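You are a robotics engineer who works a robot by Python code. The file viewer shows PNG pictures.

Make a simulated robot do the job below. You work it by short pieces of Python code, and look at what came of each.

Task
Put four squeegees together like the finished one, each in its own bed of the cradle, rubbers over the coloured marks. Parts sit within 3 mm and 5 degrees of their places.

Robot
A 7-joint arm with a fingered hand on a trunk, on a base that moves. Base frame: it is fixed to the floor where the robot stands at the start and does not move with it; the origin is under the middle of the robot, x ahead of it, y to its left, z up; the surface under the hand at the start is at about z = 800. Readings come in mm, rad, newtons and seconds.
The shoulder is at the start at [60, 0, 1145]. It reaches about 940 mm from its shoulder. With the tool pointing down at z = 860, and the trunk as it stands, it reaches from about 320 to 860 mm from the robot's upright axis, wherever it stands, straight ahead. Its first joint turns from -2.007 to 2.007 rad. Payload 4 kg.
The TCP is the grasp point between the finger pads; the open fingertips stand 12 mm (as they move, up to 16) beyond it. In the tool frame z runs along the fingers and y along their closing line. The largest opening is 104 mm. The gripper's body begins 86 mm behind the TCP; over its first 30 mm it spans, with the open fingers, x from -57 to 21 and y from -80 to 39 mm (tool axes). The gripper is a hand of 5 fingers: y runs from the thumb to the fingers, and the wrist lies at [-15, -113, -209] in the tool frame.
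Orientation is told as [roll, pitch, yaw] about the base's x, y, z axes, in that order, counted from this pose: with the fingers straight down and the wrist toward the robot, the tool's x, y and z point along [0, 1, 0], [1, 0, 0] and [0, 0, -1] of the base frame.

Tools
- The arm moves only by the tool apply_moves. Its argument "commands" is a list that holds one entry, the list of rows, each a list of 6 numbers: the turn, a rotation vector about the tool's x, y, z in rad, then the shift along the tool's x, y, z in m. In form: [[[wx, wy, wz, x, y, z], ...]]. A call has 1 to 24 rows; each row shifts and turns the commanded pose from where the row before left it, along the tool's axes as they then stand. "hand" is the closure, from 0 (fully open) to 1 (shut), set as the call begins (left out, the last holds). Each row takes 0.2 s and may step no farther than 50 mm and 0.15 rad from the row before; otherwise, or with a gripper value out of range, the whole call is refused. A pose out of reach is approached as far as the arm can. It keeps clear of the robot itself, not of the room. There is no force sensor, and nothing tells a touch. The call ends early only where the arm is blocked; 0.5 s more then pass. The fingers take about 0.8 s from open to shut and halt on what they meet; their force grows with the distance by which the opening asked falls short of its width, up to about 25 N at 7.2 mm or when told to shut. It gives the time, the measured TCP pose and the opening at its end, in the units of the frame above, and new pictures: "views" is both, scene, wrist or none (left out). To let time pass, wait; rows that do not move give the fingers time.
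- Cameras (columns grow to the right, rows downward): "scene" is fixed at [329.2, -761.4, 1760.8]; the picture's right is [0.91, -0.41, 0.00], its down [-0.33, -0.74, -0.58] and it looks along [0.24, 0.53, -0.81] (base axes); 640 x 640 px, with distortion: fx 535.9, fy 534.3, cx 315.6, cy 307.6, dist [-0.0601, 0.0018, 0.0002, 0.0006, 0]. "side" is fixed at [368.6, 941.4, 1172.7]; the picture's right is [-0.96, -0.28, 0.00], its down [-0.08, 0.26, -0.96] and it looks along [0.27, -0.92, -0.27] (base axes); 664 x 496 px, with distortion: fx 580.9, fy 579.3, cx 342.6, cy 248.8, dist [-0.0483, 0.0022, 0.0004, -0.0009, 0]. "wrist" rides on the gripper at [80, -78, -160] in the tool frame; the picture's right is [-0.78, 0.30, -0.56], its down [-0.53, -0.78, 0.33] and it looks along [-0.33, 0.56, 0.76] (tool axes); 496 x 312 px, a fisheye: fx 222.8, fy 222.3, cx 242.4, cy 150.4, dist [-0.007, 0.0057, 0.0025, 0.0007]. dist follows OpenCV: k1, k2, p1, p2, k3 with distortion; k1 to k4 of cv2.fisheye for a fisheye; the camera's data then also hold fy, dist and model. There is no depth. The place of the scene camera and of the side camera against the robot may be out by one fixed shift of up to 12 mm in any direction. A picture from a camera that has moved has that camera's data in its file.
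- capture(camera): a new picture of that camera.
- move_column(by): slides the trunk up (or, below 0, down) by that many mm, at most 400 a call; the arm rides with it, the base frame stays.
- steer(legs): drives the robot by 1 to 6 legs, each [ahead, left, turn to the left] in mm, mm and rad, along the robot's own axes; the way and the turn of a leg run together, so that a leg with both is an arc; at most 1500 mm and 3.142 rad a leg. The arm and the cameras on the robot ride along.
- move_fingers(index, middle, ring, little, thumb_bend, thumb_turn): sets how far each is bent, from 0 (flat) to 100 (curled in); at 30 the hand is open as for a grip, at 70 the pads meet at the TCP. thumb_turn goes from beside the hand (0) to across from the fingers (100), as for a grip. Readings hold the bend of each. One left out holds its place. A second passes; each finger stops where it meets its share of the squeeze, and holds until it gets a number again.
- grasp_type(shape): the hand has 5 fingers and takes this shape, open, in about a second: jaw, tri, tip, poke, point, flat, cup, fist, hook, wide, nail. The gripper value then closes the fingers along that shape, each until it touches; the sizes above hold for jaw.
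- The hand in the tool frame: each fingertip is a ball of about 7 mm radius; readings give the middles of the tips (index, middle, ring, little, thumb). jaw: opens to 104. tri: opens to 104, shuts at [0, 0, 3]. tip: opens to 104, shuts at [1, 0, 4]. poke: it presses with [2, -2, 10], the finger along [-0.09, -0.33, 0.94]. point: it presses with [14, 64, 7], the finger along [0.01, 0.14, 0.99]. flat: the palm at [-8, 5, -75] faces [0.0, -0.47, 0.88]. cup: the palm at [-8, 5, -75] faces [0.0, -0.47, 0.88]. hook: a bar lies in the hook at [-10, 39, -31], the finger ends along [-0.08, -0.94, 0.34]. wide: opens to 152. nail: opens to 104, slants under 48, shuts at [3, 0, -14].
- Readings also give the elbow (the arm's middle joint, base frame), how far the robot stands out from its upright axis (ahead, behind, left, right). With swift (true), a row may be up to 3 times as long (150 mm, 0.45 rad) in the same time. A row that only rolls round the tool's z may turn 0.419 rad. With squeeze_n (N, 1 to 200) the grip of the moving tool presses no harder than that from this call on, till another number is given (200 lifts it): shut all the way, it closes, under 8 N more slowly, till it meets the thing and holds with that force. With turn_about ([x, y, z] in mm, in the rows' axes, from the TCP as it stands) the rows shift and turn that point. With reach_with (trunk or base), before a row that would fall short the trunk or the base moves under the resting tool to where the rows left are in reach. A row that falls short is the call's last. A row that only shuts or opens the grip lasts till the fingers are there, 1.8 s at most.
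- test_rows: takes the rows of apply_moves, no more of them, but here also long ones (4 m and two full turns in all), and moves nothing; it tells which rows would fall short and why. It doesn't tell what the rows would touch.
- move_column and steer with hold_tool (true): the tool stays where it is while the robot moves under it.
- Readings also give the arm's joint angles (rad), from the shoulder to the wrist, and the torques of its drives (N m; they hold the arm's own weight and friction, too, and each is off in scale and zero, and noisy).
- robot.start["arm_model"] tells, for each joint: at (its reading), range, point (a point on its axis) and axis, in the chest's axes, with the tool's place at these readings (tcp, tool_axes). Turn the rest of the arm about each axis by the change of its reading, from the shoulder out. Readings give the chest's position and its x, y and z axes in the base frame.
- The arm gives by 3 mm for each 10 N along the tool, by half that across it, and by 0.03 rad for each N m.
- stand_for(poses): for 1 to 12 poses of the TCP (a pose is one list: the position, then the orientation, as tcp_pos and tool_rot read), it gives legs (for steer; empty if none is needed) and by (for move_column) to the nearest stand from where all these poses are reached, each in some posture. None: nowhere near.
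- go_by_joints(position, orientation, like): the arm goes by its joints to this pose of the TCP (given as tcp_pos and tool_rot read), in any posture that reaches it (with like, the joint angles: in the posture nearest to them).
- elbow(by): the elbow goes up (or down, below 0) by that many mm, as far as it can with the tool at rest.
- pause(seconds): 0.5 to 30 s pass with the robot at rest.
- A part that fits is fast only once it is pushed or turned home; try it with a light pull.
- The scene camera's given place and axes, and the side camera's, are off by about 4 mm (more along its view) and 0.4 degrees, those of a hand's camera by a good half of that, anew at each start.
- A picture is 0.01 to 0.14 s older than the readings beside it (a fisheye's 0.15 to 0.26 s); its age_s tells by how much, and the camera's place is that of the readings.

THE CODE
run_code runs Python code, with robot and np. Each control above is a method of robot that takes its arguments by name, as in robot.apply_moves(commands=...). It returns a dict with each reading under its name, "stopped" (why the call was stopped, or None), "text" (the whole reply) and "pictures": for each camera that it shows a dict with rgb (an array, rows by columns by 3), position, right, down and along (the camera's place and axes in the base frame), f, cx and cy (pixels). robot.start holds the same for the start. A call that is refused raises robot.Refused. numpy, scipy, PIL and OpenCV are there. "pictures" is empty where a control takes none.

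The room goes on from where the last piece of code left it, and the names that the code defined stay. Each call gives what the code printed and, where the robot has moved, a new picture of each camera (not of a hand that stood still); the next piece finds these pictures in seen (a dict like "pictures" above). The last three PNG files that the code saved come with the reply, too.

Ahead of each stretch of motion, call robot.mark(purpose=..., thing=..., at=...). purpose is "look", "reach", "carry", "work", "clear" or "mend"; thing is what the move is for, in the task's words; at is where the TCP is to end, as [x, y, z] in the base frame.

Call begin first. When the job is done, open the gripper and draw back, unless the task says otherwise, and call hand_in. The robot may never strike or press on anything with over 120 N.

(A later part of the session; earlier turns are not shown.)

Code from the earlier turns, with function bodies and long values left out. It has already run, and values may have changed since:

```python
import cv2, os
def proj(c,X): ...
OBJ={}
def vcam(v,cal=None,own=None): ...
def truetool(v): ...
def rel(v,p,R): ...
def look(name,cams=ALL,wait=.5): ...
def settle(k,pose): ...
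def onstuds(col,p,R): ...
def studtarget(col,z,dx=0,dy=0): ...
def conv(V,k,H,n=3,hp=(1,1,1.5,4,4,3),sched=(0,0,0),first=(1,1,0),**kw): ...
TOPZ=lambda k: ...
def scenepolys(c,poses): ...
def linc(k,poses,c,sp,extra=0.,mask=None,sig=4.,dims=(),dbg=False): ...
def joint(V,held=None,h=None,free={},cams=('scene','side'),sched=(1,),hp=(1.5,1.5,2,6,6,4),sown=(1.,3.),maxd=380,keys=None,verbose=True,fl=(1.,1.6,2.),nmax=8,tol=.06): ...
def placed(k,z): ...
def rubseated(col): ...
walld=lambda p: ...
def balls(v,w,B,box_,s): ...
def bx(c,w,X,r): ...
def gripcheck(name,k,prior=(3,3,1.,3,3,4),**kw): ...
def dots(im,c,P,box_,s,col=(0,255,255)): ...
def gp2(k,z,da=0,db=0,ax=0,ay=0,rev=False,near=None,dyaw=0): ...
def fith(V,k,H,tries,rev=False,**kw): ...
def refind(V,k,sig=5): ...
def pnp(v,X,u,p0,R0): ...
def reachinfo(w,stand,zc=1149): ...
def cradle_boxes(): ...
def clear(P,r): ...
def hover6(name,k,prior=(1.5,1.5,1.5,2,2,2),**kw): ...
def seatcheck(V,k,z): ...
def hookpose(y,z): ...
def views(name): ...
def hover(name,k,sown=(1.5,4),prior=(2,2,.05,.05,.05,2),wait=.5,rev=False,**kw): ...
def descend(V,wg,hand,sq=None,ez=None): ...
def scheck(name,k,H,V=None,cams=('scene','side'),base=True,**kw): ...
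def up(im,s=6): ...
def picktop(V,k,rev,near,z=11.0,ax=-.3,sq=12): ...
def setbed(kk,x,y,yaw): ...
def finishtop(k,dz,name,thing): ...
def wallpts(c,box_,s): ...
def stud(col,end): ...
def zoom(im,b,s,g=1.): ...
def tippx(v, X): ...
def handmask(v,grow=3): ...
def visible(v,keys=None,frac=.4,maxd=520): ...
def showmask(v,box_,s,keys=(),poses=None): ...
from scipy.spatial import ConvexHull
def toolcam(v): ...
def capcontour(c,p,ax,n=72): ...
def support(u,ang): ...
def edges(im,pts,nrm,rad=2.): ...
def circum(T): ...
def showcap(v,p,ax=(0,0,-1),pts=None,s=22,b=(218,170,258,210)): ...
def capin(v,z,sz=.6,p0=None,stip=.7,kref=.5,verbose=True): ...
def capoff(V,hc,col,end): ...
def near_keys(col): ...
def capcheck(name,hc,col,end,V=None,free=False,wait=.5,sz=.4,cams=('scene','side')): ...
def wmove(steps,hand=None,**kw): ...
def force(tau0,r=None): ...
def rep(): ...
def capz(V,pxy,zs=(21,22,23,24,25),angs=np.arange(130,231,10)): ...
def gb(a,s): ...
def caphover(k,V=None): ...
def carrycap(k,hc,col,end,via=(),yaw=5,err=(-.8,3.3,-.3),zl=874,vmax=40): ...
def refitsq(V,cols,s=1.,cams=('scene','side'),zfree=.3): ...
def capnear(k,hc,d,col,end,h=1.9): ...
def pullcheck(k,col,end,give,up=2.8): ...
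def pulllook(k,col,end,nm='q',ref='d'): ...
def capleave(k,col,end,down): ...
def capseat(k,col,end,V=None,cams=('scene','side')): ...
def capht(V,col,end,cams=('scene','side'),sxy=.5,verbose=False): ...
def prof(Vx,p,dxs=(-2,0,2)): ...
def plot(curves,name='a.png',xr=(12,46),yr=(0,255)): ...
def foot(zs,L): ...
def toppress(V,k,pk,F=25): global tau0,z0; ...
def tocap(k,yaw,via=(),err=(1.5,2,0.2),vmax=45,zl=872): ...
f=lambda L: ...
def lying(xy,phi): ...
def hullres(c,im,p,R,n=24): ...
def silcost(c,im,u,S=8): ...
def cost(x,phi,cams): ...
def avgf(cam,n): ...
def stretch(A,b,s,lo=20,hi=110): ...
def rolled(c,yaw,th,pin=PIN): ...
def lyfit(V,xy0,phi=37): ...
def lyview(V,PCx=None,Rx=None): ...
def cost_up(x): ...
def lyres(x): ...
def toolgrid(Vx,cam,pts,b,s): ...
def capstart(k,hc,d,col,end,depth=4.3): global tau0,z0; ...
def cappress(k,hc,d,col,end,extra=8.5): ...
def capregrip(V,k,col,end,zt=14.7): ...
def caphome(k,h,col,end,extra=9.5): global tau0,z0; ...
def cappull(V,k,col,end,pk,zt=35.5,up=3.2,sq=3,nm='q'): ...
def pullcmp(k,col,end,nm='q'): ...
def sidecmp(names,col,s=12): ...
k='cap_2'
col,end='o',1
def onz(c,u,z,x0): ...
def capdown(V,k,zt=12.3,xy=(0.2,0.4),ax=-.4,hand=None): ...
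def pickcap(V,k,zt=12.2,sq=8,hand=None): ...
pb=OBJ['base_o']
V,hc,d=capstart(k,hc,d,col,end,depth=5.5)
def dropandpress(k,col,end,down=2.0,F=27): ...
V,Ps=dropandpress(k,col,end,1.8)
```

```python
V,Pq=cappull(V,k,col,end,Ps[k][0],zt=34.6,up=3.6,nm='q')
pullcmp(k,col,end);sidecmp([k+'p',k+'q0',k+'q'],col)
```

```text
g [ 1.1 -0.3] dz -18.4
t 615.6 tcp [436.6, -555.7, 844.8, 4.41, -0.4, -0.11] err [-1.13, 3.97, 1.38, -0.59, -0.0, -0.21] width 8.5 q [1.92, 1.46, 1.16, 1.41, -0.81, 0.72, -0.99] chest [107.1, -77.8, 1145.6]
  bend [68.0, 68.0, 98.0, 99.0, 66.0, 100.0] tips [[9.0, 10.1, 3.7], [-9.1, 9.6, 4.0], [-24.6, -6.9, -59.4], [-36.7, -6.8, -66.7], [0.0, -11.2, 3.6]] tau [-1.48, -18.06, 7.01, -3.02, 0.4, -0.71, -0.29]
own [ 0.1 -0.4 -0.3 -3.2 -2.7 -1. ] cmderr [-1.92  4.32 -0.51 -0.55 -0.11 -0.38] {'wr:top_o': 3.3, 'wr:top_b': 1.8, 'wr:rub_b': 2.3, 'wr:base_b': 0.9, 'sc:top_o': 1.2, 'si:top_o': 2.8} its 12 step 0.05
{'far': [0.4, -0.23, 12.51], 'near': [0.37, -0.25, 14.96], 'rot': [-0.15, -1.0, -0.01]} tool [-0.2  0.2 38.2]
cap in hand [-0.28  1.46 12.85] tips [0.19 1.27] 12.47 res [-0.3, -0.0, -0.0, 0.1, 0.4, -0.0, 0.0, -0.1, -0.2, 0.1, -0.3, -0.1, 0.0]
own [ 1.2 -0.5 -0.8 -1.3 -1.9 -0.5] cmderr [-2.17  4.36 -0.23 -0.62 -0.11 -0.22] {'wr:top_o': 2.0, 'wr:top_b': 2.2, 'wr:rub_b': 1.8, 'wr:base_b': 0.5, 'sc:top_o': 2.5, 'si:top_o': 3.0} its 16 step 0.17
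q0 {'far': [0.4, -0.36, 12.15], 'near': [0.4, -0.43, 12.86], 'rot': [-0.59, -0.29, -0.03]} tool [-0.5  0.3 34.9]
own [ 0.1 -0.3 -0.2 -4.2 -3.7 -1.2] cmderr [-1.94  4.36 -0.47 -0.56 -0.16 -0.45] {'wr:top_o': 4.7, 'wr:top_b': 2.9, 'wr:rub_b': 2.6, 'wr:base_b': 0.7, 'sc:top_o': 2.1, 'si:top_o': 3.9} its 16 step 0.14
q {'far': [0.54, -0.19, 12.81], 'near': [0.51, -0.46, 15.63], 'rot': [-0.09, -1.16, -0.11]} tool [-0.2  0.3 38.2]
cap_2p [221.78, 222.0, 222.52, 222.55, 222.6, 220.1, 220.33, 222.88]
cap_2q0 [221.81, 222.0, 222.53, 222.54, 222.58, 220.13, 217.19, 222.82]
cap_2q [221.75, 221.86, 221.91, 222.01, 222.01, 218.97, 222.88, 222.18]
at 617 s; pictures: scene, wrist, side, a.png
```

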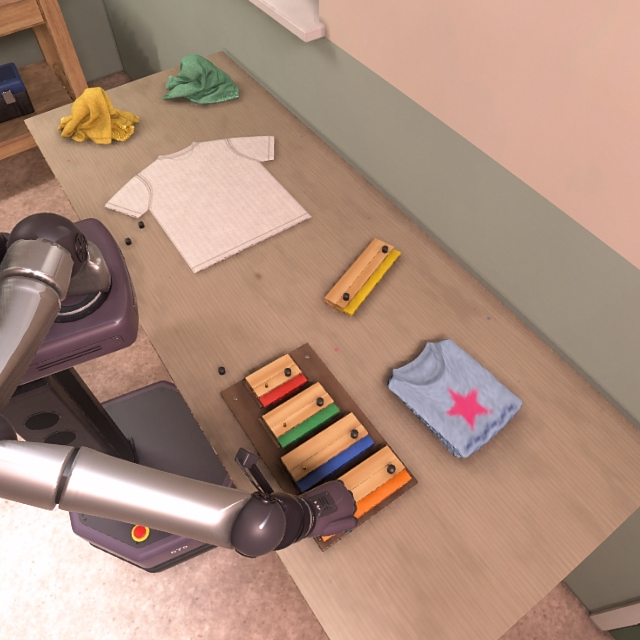

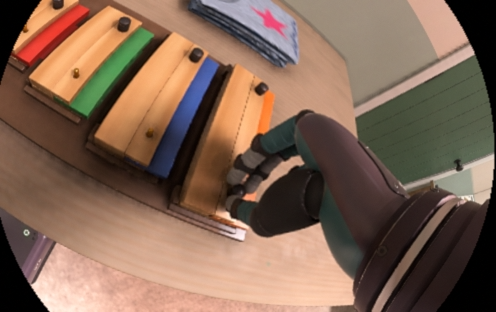

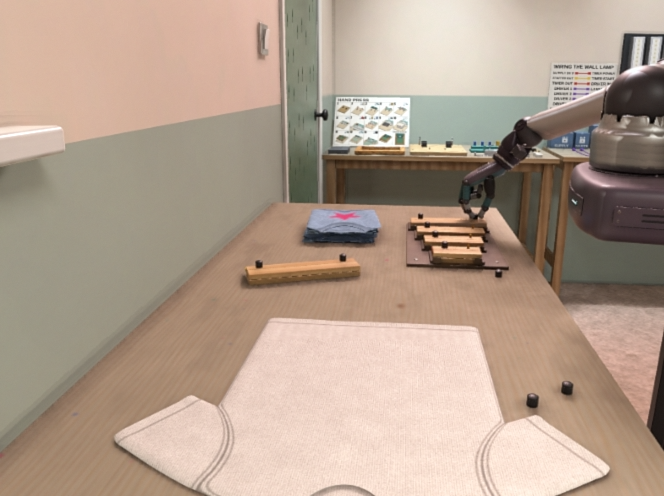

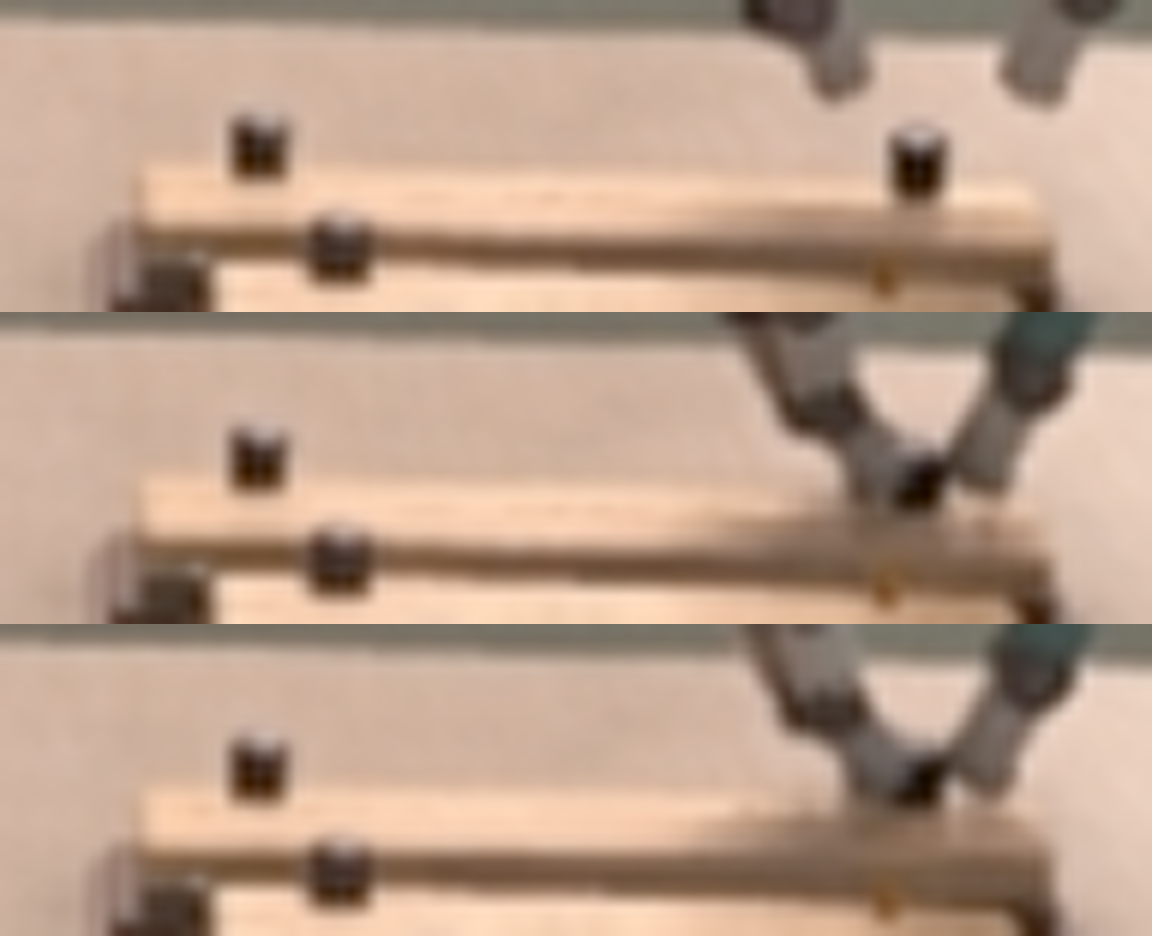

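```python
V,Ps=capleave(k,col,end,3.3)
sidecmp([k+'p',k+'f'],col)
assert 22<Ps[k][0][2]-stud(col,end)[2]<23.3
k='cap_1';col,end='b',1
V=tocap(k,-25,via=[(485,-230,3),(470,80,-18)],err=(3,5,-1))
```

```text
t 620.4 tcp [436.8, -554.8, 861.8, 4.41, -0.4, -0.11] err [-0.93, 4.87, 1.08, -0.59, -0.0, -0.21] width 27.0 q [1.93, 1.44, 1.19, 1.42, -0.82, 0.75, -0.96] chest [106.1, -77.9, 1143.0]
own [ 0.4  1.1 -0.7 -1.  -4.8 -1.1] cmderr [-1.67  3.77 -0.07 -0.53 -0.15 -0.32] {'wr:top_o': 2.3, 'wr:top_b': 1.5, 'wr:rub_b': 1.5, 'wr:rub_o': 2.1, 'wr:base_b': 0.5, 'wr:base_o': 0.8, 'wr:cap_2': 3.3, 'wr:cap_5': 1.3, 'sc:top_o': 1.7, 'sc:rub_o': 4.1, 'sc:cap_5': 3.1, 'si:cap_2': 2.5, 'si:top_o': 1.9, 'si:base_o': 0.0, 'si:cap_5': 4.0} its 16 step 0.09
cap foot over hole [0.53 0.25 0.09] over plate 22.74 [array([ 0.13,  0.37, 11.66]), array([-0.01,  0.01,  0.19])] (array([ 0.39,  0.56, -0.  ]), array([-0.  ,  0.  ,  0.11]))
cap_2p [221.78, 222.0, 222.52, 222.55, 222.6, 220.1, 220.33, 222.88]
cap_2f [221.79, 221.98, 222.51, 222.55, 222.59, 220.13, 222.7, 222.86]
t 626.4 tcp [273.0, 240.8, 834.3, -25.27, -0.4, -0.11] err [5.23, 7.66, 1.34, -0.27, 0.1, -0.11] width 27.0 q [-0.9, 1.08, 0.8, 2.05, 1.75, -1.35, -0.04] chest [108.7, -74.6, 1144.6]
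  bend [60.0, 60.0, 95.0, 96.0, 60.0, 100.0] tips [[9.2, 20.1, 3.9], [-9.2, 19.7, 3.2], [-25.2, -7.5, -56.2], [-36.4, -8.1, -61.7], [-0.8, -20.8, 3.1]] tau [-1.19, -14.02, 2.52, -2.87, -0.23, -1.07, -0.3]
own [ 1.5 -1.6 -1.5 -1.  -0.  -0.9] cmderr [ 4.5   4.96 -0.53 -0.47  0.16 -0.12] {'wr:cap_0': 1.8, 'wr:cap_1': 1.2, 'sc:cap_1': 0.9, 'si:cap_1': 1.2} its 7 step 0.03
moved [-0.25 -0.03  0.  ] in tool [-0.68 -1.77 30.96] [27.2 27.9 27.7]
at 626 s; pictures: scene, wrist, side, a.png
```

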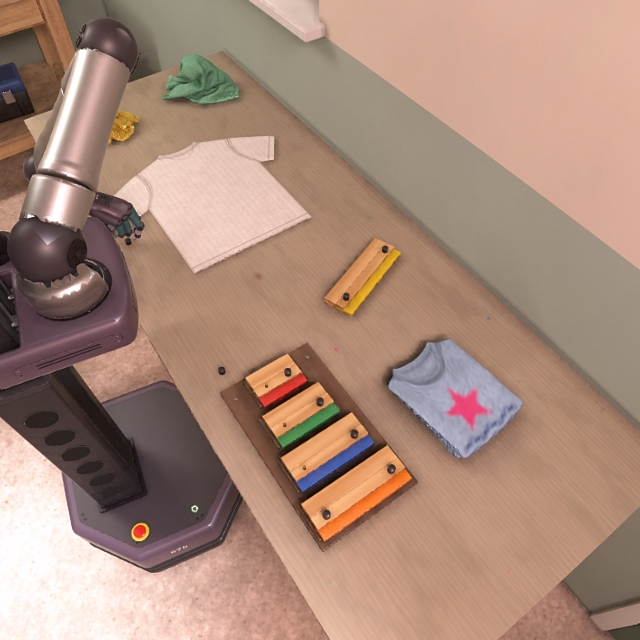

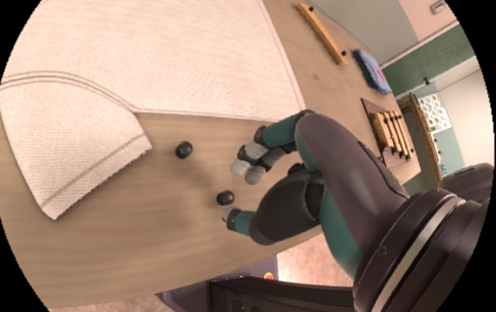

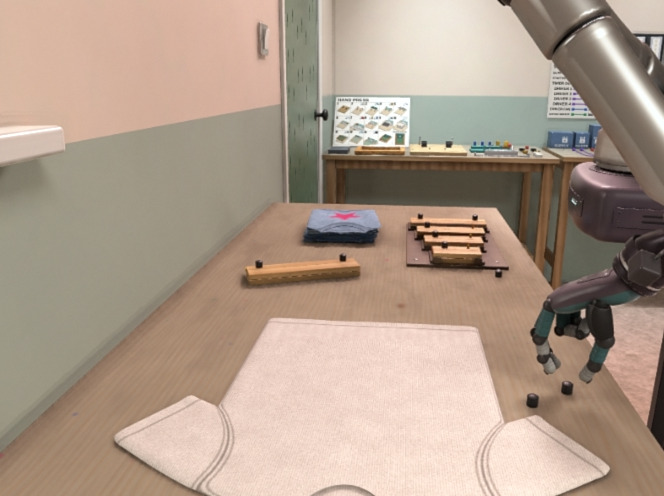

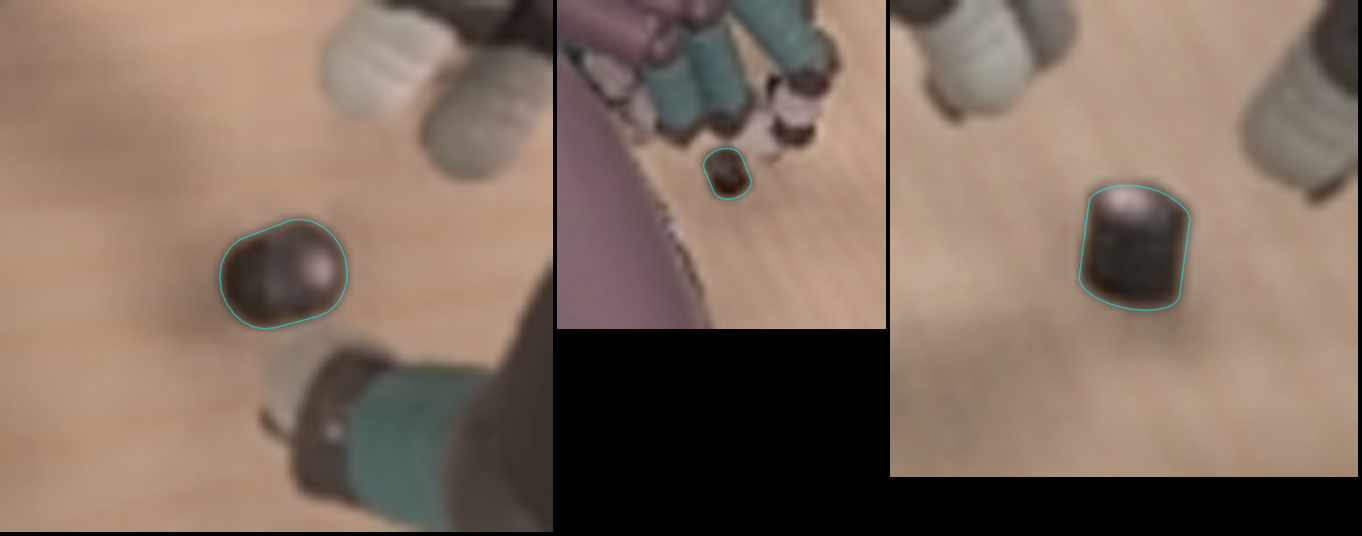

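```python
V,hc=pickcap(V,k,zt=12.0)
Vg=views(k+'g');joint(Vg,free={},sown=(1.5,5),sched=(3,2,1,0,0),nmax=14,keys=['cap_0'],cams=())
print('grasp',rel(Vg['wrist'],OBJ[k]['p'],np.eye(3))[0].round(2))
def gripside(k,hc,V):
    cs=vcam(V['side']);p0=OBJ[k]['p'];u=proj(cs,p0+[0,0,8]).round().astype(int);b=(u[0]-24,u[1]-22,u[0]+24,u[1]+16);s=16
    im=zoom(cs['rgb'],b,s,.6);uu=capcontour(cs,p0,np.array([0,0,1.]));uu=uu[ConvexHull(uu).vertices];cv2.polylines(im,[((uu-b[:2]+.5)*s-.5).round().astype(np.int32)],True,(0,255,255),1)
    t,R=truetool(V['wrist']);t=p0-R@[hc[0],hc[1],12.5]
    for q in np.array([[9.2,9.2,3.8],[-9,10.7,4.0],[.5,-10.6,3.0]]):
        c0=proj(cs,t+R@q);rr=np.linalg.norm(proj(cs,t+R@q+7*np.array([-.96,-.28,0]))-c0);cv2.circle(im,tuple(int(x) for x in ((c0-b[:2]+.5)*s-.5).round()),int(rr*s),(0,255,0),1)
    cv2.imwrite('a.png',im[...,::-1])
gripside(k,hc,Vg)
```

```text
t 628.9 tcp [271.0, 239.5, 815.0, -25.27, -0.4, -0.11] err [5.46, 5.9, 1.01, -0.27, -0.14, -0.23] width 6.9 q [-0.92, 1.13, 0.77, 2.03, 1.71, -1.34, -0.01] chest [108.7, -74.6, 1144.6]
  bend [68.0, 68.0, 97.0, 98.0, 67.0, 100.0] tips [[8.4, 9.1, 4.1], [-8.6, 9.1, 4.3], [-25.0, -6.9, -57.9], [-35.3, -7.7, -64.3], [-0.6, -11.3, 2.7]] tau [-0.89, -14.45, 2.39, -2.22, -0.2, -1.05, -0.31]
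cap by reading [ 0.04 -0.79 11.99]
cap in hand [ 0.   -0.44 12.41] tips [-0.1   0.66] 11.98 res [-0.1, -0.1, -0.2, -0.3, 0.2, 0.3, 0.0, -0.0, -0.2, 0.1, 0.0, 0.0, -0.2]
own [ 0.7 -1.4 -1.6 -2.4  1.1 -0.7] cmderr [ 4.86  4.4  -0.61 -0.31 -0.1  -0.31] {'wr:cap_0': 1.6} its 7 step 0.0
grasp [ 0.19 -0.02 11.92]
at 629 s; pictures: scene, wrist, side, b.png, a.png
```

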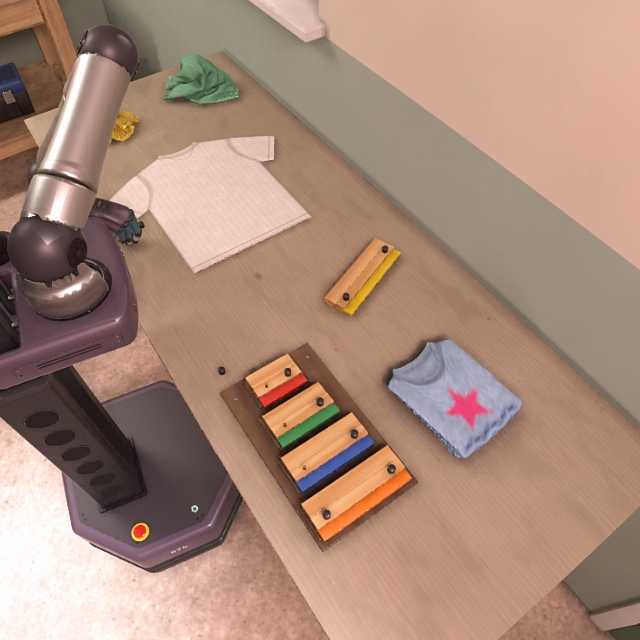

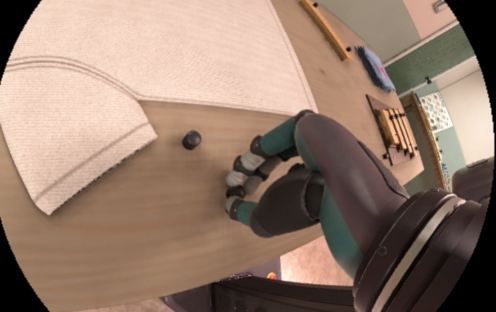

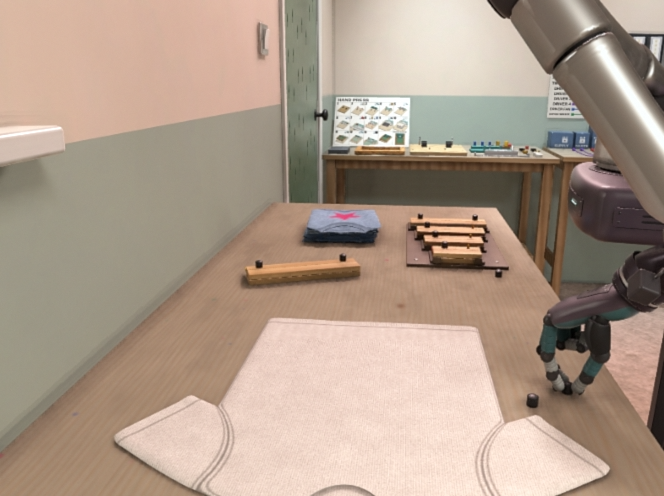

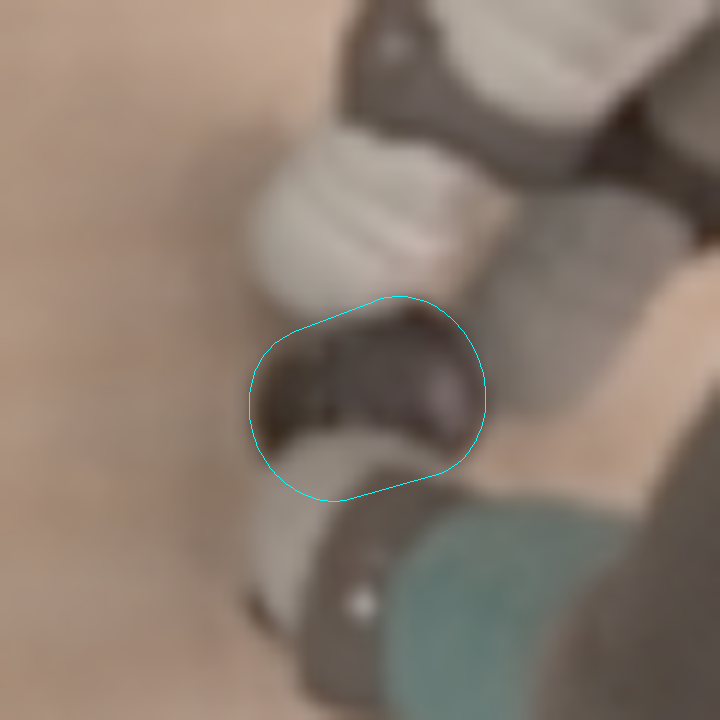

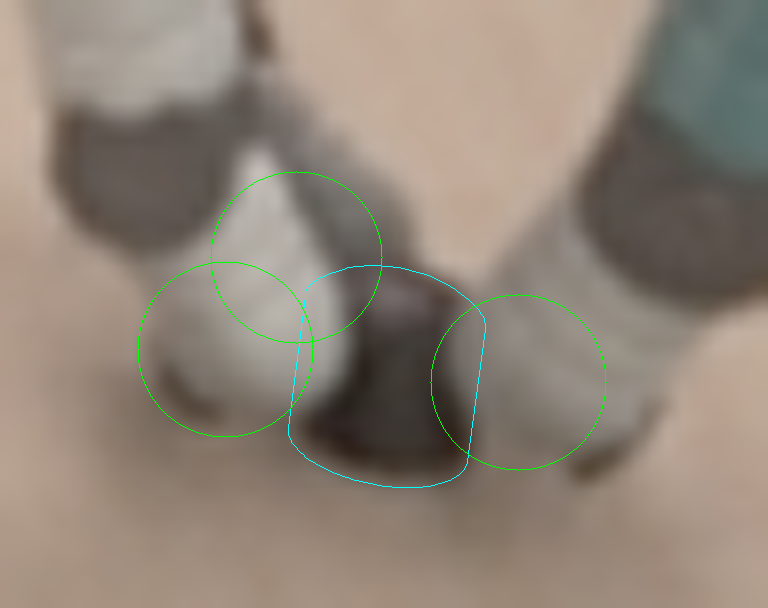

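```python
V,hc,d=carrycap(k,hc,col,end,via=[(470,80,-18),(485,-230,3)],yaw=5,err=(-1.6,3.5,-.2))
```

```text
t 635.4 tcp [438.2, -462.8, 871.9, 4.35, -0.34, 0.23] err [0.36, 5.24, 1.7, -0.65, 0.06, 0.13] width 5.7 q [1.96, 1.24, 1.07, 1.77, -0.74, 0.5, -0.85] chest [107.2, -76.9, 1144.6]
  bend [69.0, 69.0, 100.0, 100.0, 67.0, 100.0] tips [[8.1, 8.2, 3.7], [-8.7, 8.1, 4.1], [-25.2, -3.8, -65.1], [-36.7, -5.6, -70.6], [-0.9, -10.6, 1.3]] tau [-0.98, -15.21, 5.95, -3.57, 0.16, -0.72, -0.35]
cap in hand [-0.    0.14 12.53] tips [-0.26  0.65] 11.26 res [-0.3, -0.0, 1.3, -0.1, 0.4, 0.4, 0.3, 1.6, 1.6, 0.3, 0.3, 0.5, 0.3]
own [-0.2  0.5  0.3 -2.4  0.7 -1. ] cmderr [ 0.13  4.93  0.19 -0.64 -0.   -0.04] {'wr:top_b': 2.2, 'wr:top_g': 1.5, 'wr:rub_b': 4.0, 'wr:rub_g': 1.4, 'wr:base_b': 2.3, 'wr:base_g': 0.3, 'sc:top_b': 5.5, 'si:top_b': 2.4, 'si:base_b': 0.0} its 5 step 0.05
top_b (array([-0.18,  0.2 , 11.29]), array([-0.15, -0.17, -0.05]))
base_b (array([ 0.38, -0.3 ,  0.  ]), array([-0.  , -0.  ,  0.38]))
cap over stud tip [ 2.51  1.57 18.28]
at 635 s; pictures: scene, wrist, side, a.png
```

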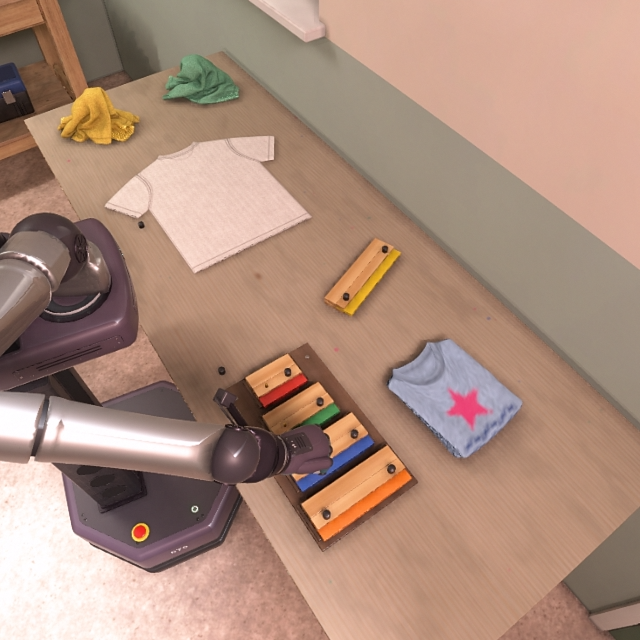

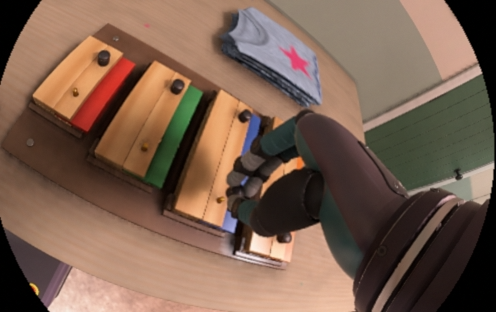

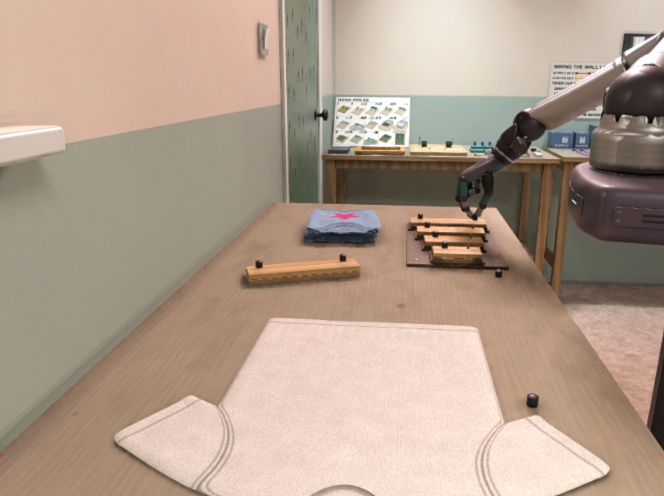

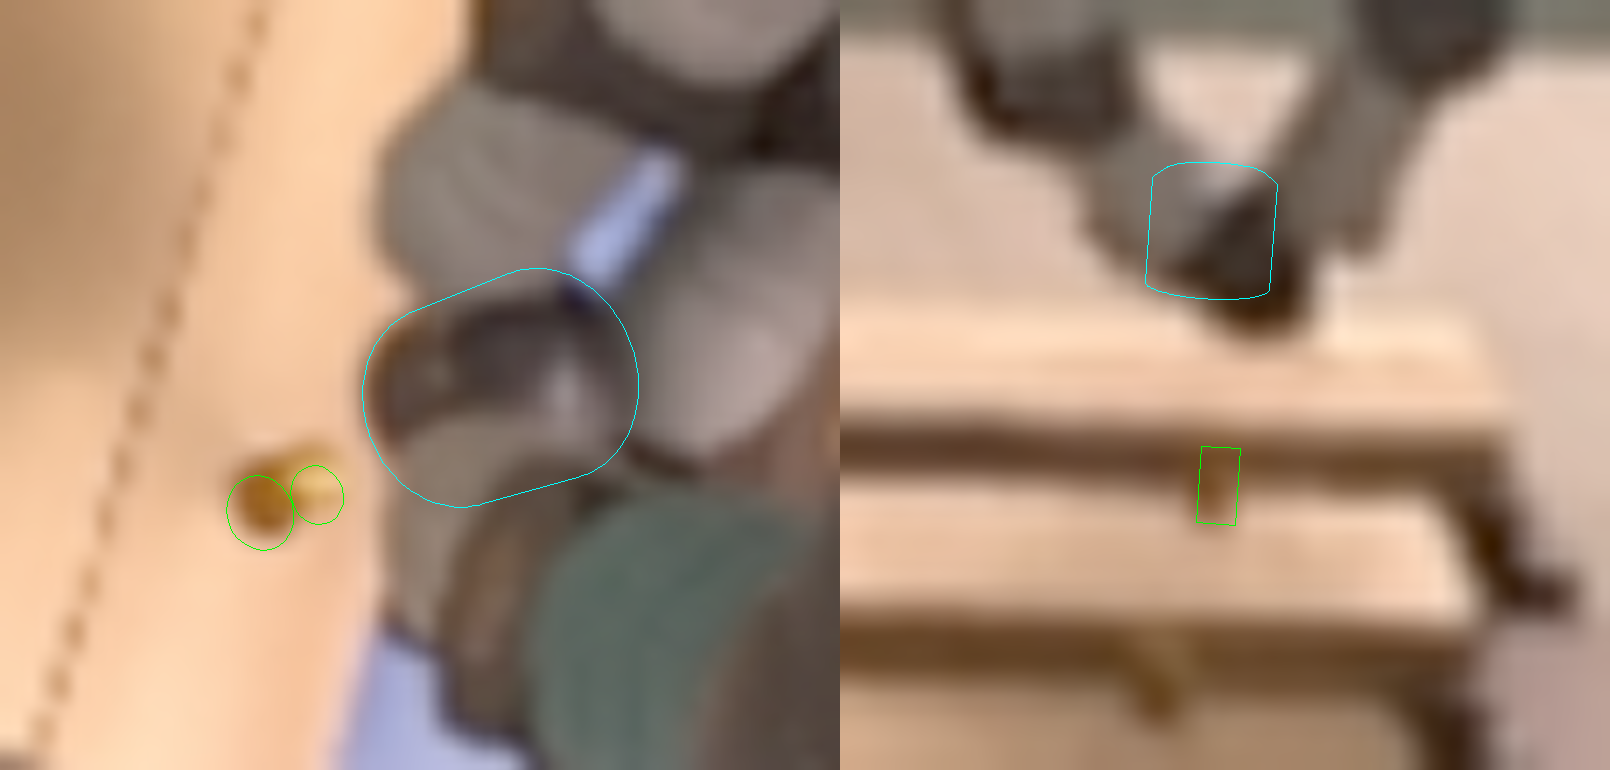

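```python
def studfix(V,col,end,du,s=14):
    c=vcam(V['wrist']);ps=stud(col,end)+[0,0,25];u=proj(c,ps)+np.array(du)/s;p=onz(c,u,ps[2],ps);dd=p-ps;print('stud shift',dd.round(2))
    pb=OBJ['base_'+col];settle('base_'+col,(pb['p']+dd,pb['R']))
studfix(V,col,end,(1,-14));d=capoff(V,hc,col,end);print(d.round(2))
V,hc,d=capnear(k,hc,d,col,end)
```

```text
stud shift [0.96 0.39 0.  ]
[ 1.55  1.18 18.28]
t 637.1 tcp [436.4, -463.5, 855.2, 4.35, -0.34, 0.23] err [-0.04, 5.6, 1.38, -0.65, 0.06, 0.13] width 7.1 q [1.95, 1.27, 1.04, 1.76, -0.76, 0.48, -0.86] chest [107.2, -77.0, 1144.6]
  bend [70.0, 69.0, 100.0, 100.0, 66.0, 100.0] tips [[8.4, 6.9, 3.4], [-8.7, 8.1, 4.1], [-25.2, -3.8, -65.1], [-36.7, -5.6, -70.6], [-0.5, -12.2, 2.1]] tau [-1.02, -15.91, 6.08, -3.19, 0.15, -0.72, -0.32]
cap in hand [ 0.33  0.19 12.59] tips [-0.71 -0.48] 11.72 res [-0.2, 0.0, 0.1, 0.6, 0.8, 0.4, -0.1, -0.2, -0.4, 1.5, 0.1, 0.0, 0.1]
own [ 0.5  0.7 -1.5 -4.1  2.9  0.6] cmderr [-0.46  4.76  0.64 -0.65  0.07 -0.09] {'wr:top_b': 0.9, 'wr:top_g': 2.2, 'wr:rub_b': 2.1, 'wr:rub_g': 2.0, 'wr:base_b': 1.2, 'wr:base_g': 0.5} its 6 step 0.0
cap over stud tip [-0.43  0.26  2.28]
at 637 s; pictures: scene, wrist, side, a.png
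```

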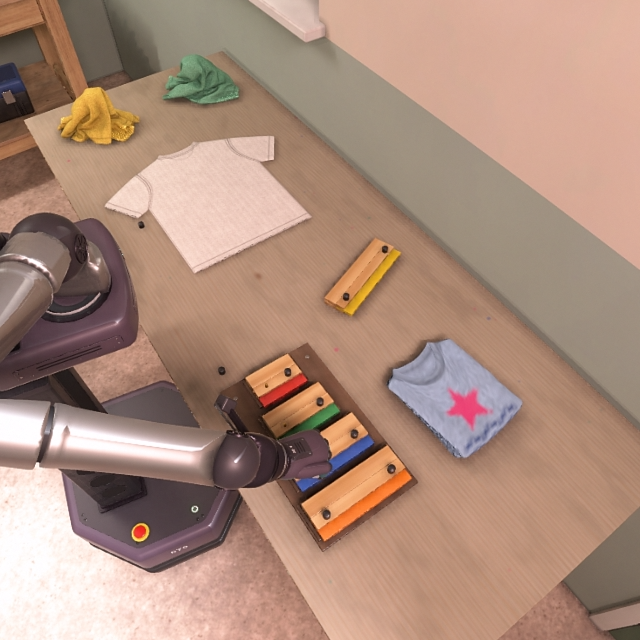

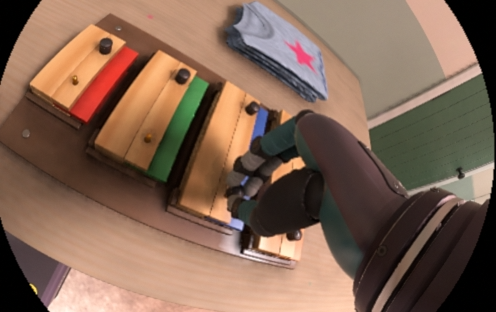

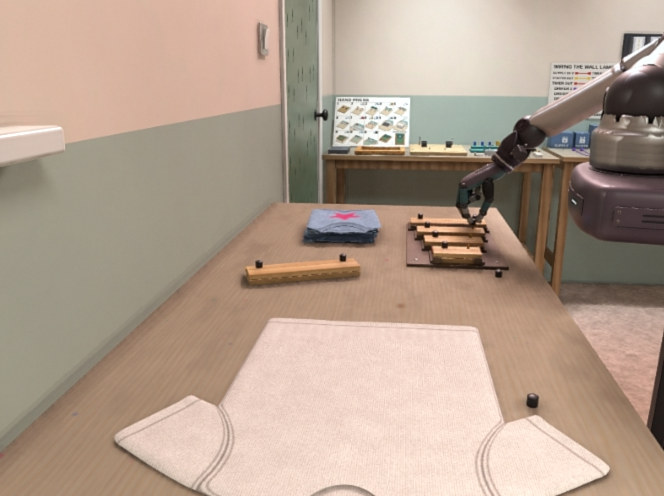

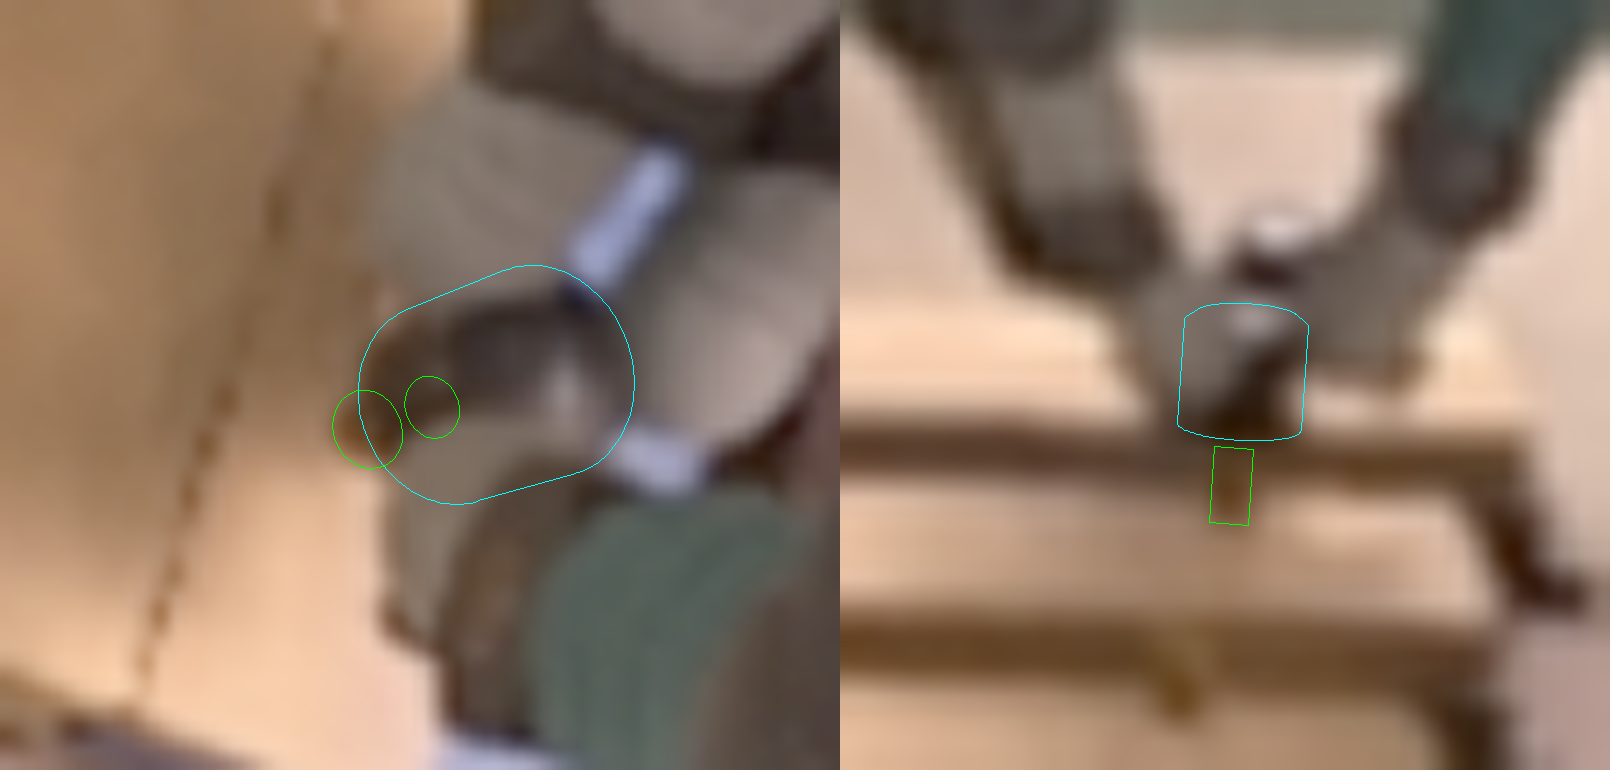

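```python
V,hc,d=capstart(k,hc,d,col,end,depth=5.5)
```

```text
t 639.0 tcp [436.8, -464.5, 846.7, 4.35, -0.4, 0.23] err [0.01, 4.81, 0.66, -0.65, -0.0, 0.13] width 6.0 q [1.94, 1.29, 1.03, 1.75, -0.76, 0.47, -0.87] chest [107.2, -76.9, 1144.6]
  bend [70.0, 69.0, 100.0, 100.0, 67.0, 100.0] tips [[8.4, 6.9, 3.4], [-8.7, 8.1, 4.1], [-25.2, -3.8, -65.1], [-36.7, -5.6, -70.6], [-1.0, -11.4, 2.4]] tau [-1.03, -16.08, 6.08, -3.24, 0.14, -0.78, -0.32]
cap in hand [ 0.1   0.61 12.77] tips [-0.68 -0.  ] 11.4 res [-0.5, -0.3, 1.2, 1.0, 0.8, 1.1, -0.3, -0.1, -0.3, 0.3, 0.3, 0.3, 0.1]
own [ 0.4  0.5 -0.3 -2.1  0.1 -0.7] cmderr [-1.14  4.39  0.51 -0.65  0.03 -0.03] {'wr:top_b': 3.0, 'wr:top_g': 2.2, 'wr:rub_b': 3.1, 'wr:rub_g': 1.6, 'wr:base_b': 2.2, 'wr:base_g': 1.3} its 5 step 0.0
cap over stud tip [-0.32 -0.5  -5.81]
639.0 z 846.7 give -0.7 F [-0.1  0.2 -0.1] [[8.4, 6.9, 3.4], [-8.7, 8.1, 4.1], [-1.0, -11.4, 2.4]]
in-hand change [-0.23  0.42  0.18]
at 639 s; pictures: scene, wrist, side, a.png
```

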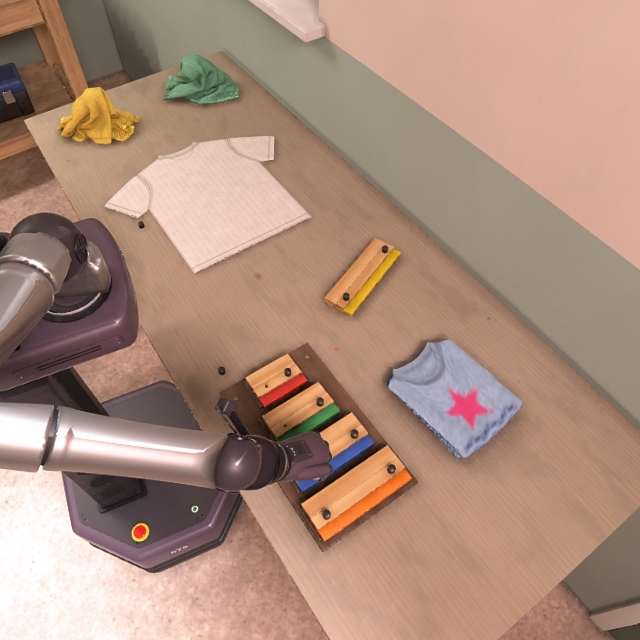

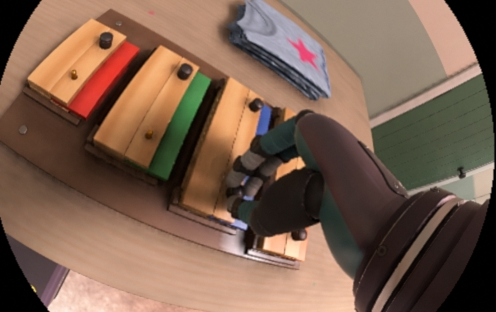

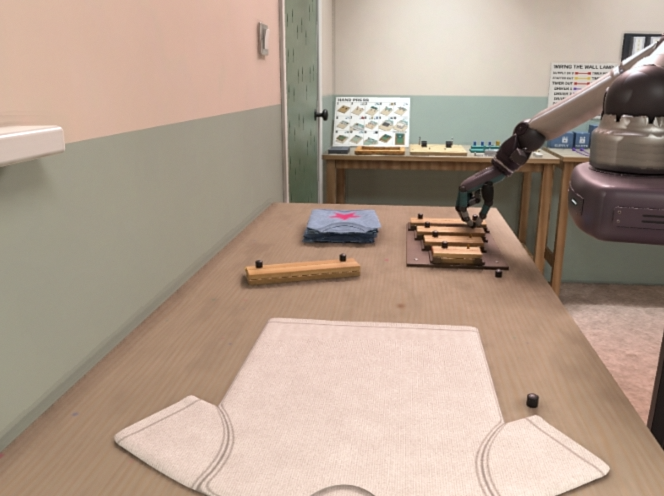

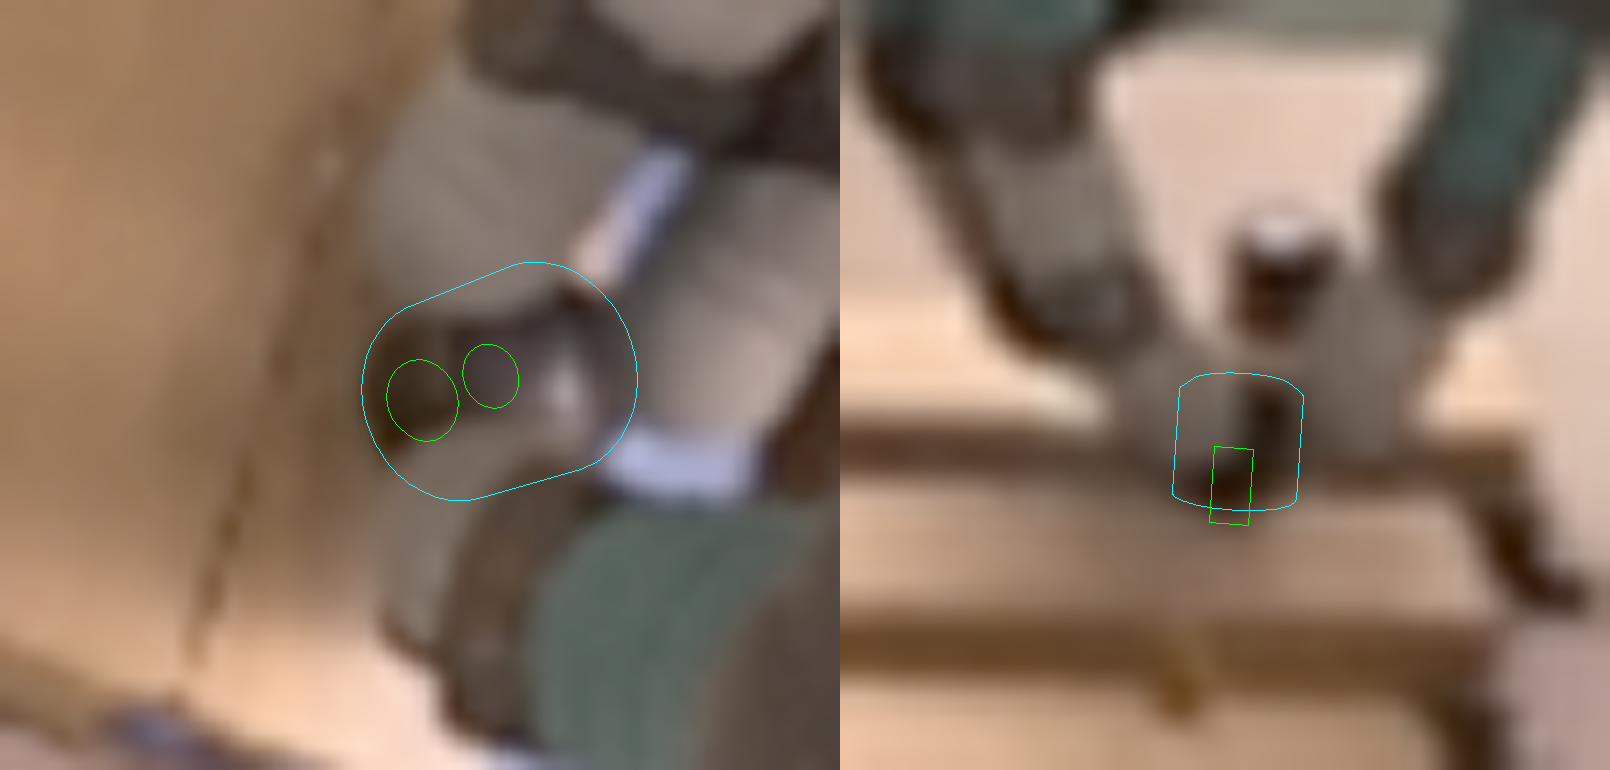

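```python
V,Ps=dropandpress(k,col,end,1.3)
```

```text
t 642.3 tcp [438.4, -465.3, 862.0, 4.35, -0.34, 0.23] err [1.61, 4.01, 0.26, -0.65, 0.06, 0.13] width 27.9 q [1.96, 1.26, 1.06, 1.76, -0.74, 0.49, -0.86] chest [107.2, -76.9, 1144.6]
own [ 1.1  0.6 -0.6 -4.4 -1.   1.2] cmderr [-0.37  4.6   0.14 -0.62 -0.01 -0.14] {'wr:top_b': 1.9, 'wr:top_g': 1.3, 'wr:rub_b': 2.4, 'wr:rub_g': 1.6, 'wr:base_b': 0.6, 'wr:base_g': 0.4, 'wr:cap_1': 2.3, 'wr:cap_4': 1.4, 'sc:top_b': 3.0, 'sc:rub_b': 2.2, 'sc:cap_4': 3.1, 'si:cap_1': 2.1, 'si:top_b': 2.9, 'si:base_b': 0.0, 'si:cap_4': 2.5} its 16 step 0.13
cap foot over hole [0.7  0.24 1.1 ] over plate 23.47 [array([-0.13,  0.15, 11.5 ]), array([-0.07,  0.15,  0.17])] (array([-0.48, -0.4 ,  0.  ]), array([ 0. , -0. ,  0.3]))
[ 0.1   0.28 30.08]
645.6 z 853.2 give 8.2 F [-0.9 -2.2 17.1] [[8.8, 4.2, 4.2], [-7.5, 1.5, 4.6], [1.4, -5.0, 2.6]]
t 648.2 tcp [436.2, -464.2, 862.4, 4.3, -0.34, 0.23] err [-0.59, 5.11, 0.66, -0.7, 0.06, 0.13] width 26.2 q [1.96, 1.26, 1.05, 1.76, -0.74, 0.48, -0.87] chest [106.4, -76.4, 1145.5]
own [ 1.2  0.6 -0.9 -3.2 -0.1  1. ] cmderr [-0.78  4.51 -0.04 -0.63  0.04 -0.07] {'wr:top_b': 1.5, 'wr:top_g': 1.3, 'wr:rub_b': 1.9, 'wr:rub_g': 1.1, 'wr:base_b': 0.8, 'wr:base_g': 0.4, 'wr:cap_1': 2.5, 'wr:cap_4': 3.1, 'sc:top_b': 2.7, 'sc:rub_b': 1.9, 'sc:cap_4': 2.8, 'si:cap_1': 2.7, 'si:top_b': 2.9, 'si:base_b': 0.0, 'si:cap_4': 3.0} its 12 step 0.05
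cap foot over hole [0.67 0.7  0.25] over plate 22.29 [array([-0.33, -0.12, 11.2 ]), array([-0.07,  0.18,  0.1 ])] (array([-0.44, -0.69,  0.  ]), array([ 0.  , -0.  ,  0.02]))
at 648 s; pictures: scene, wrist, side, a.png
```

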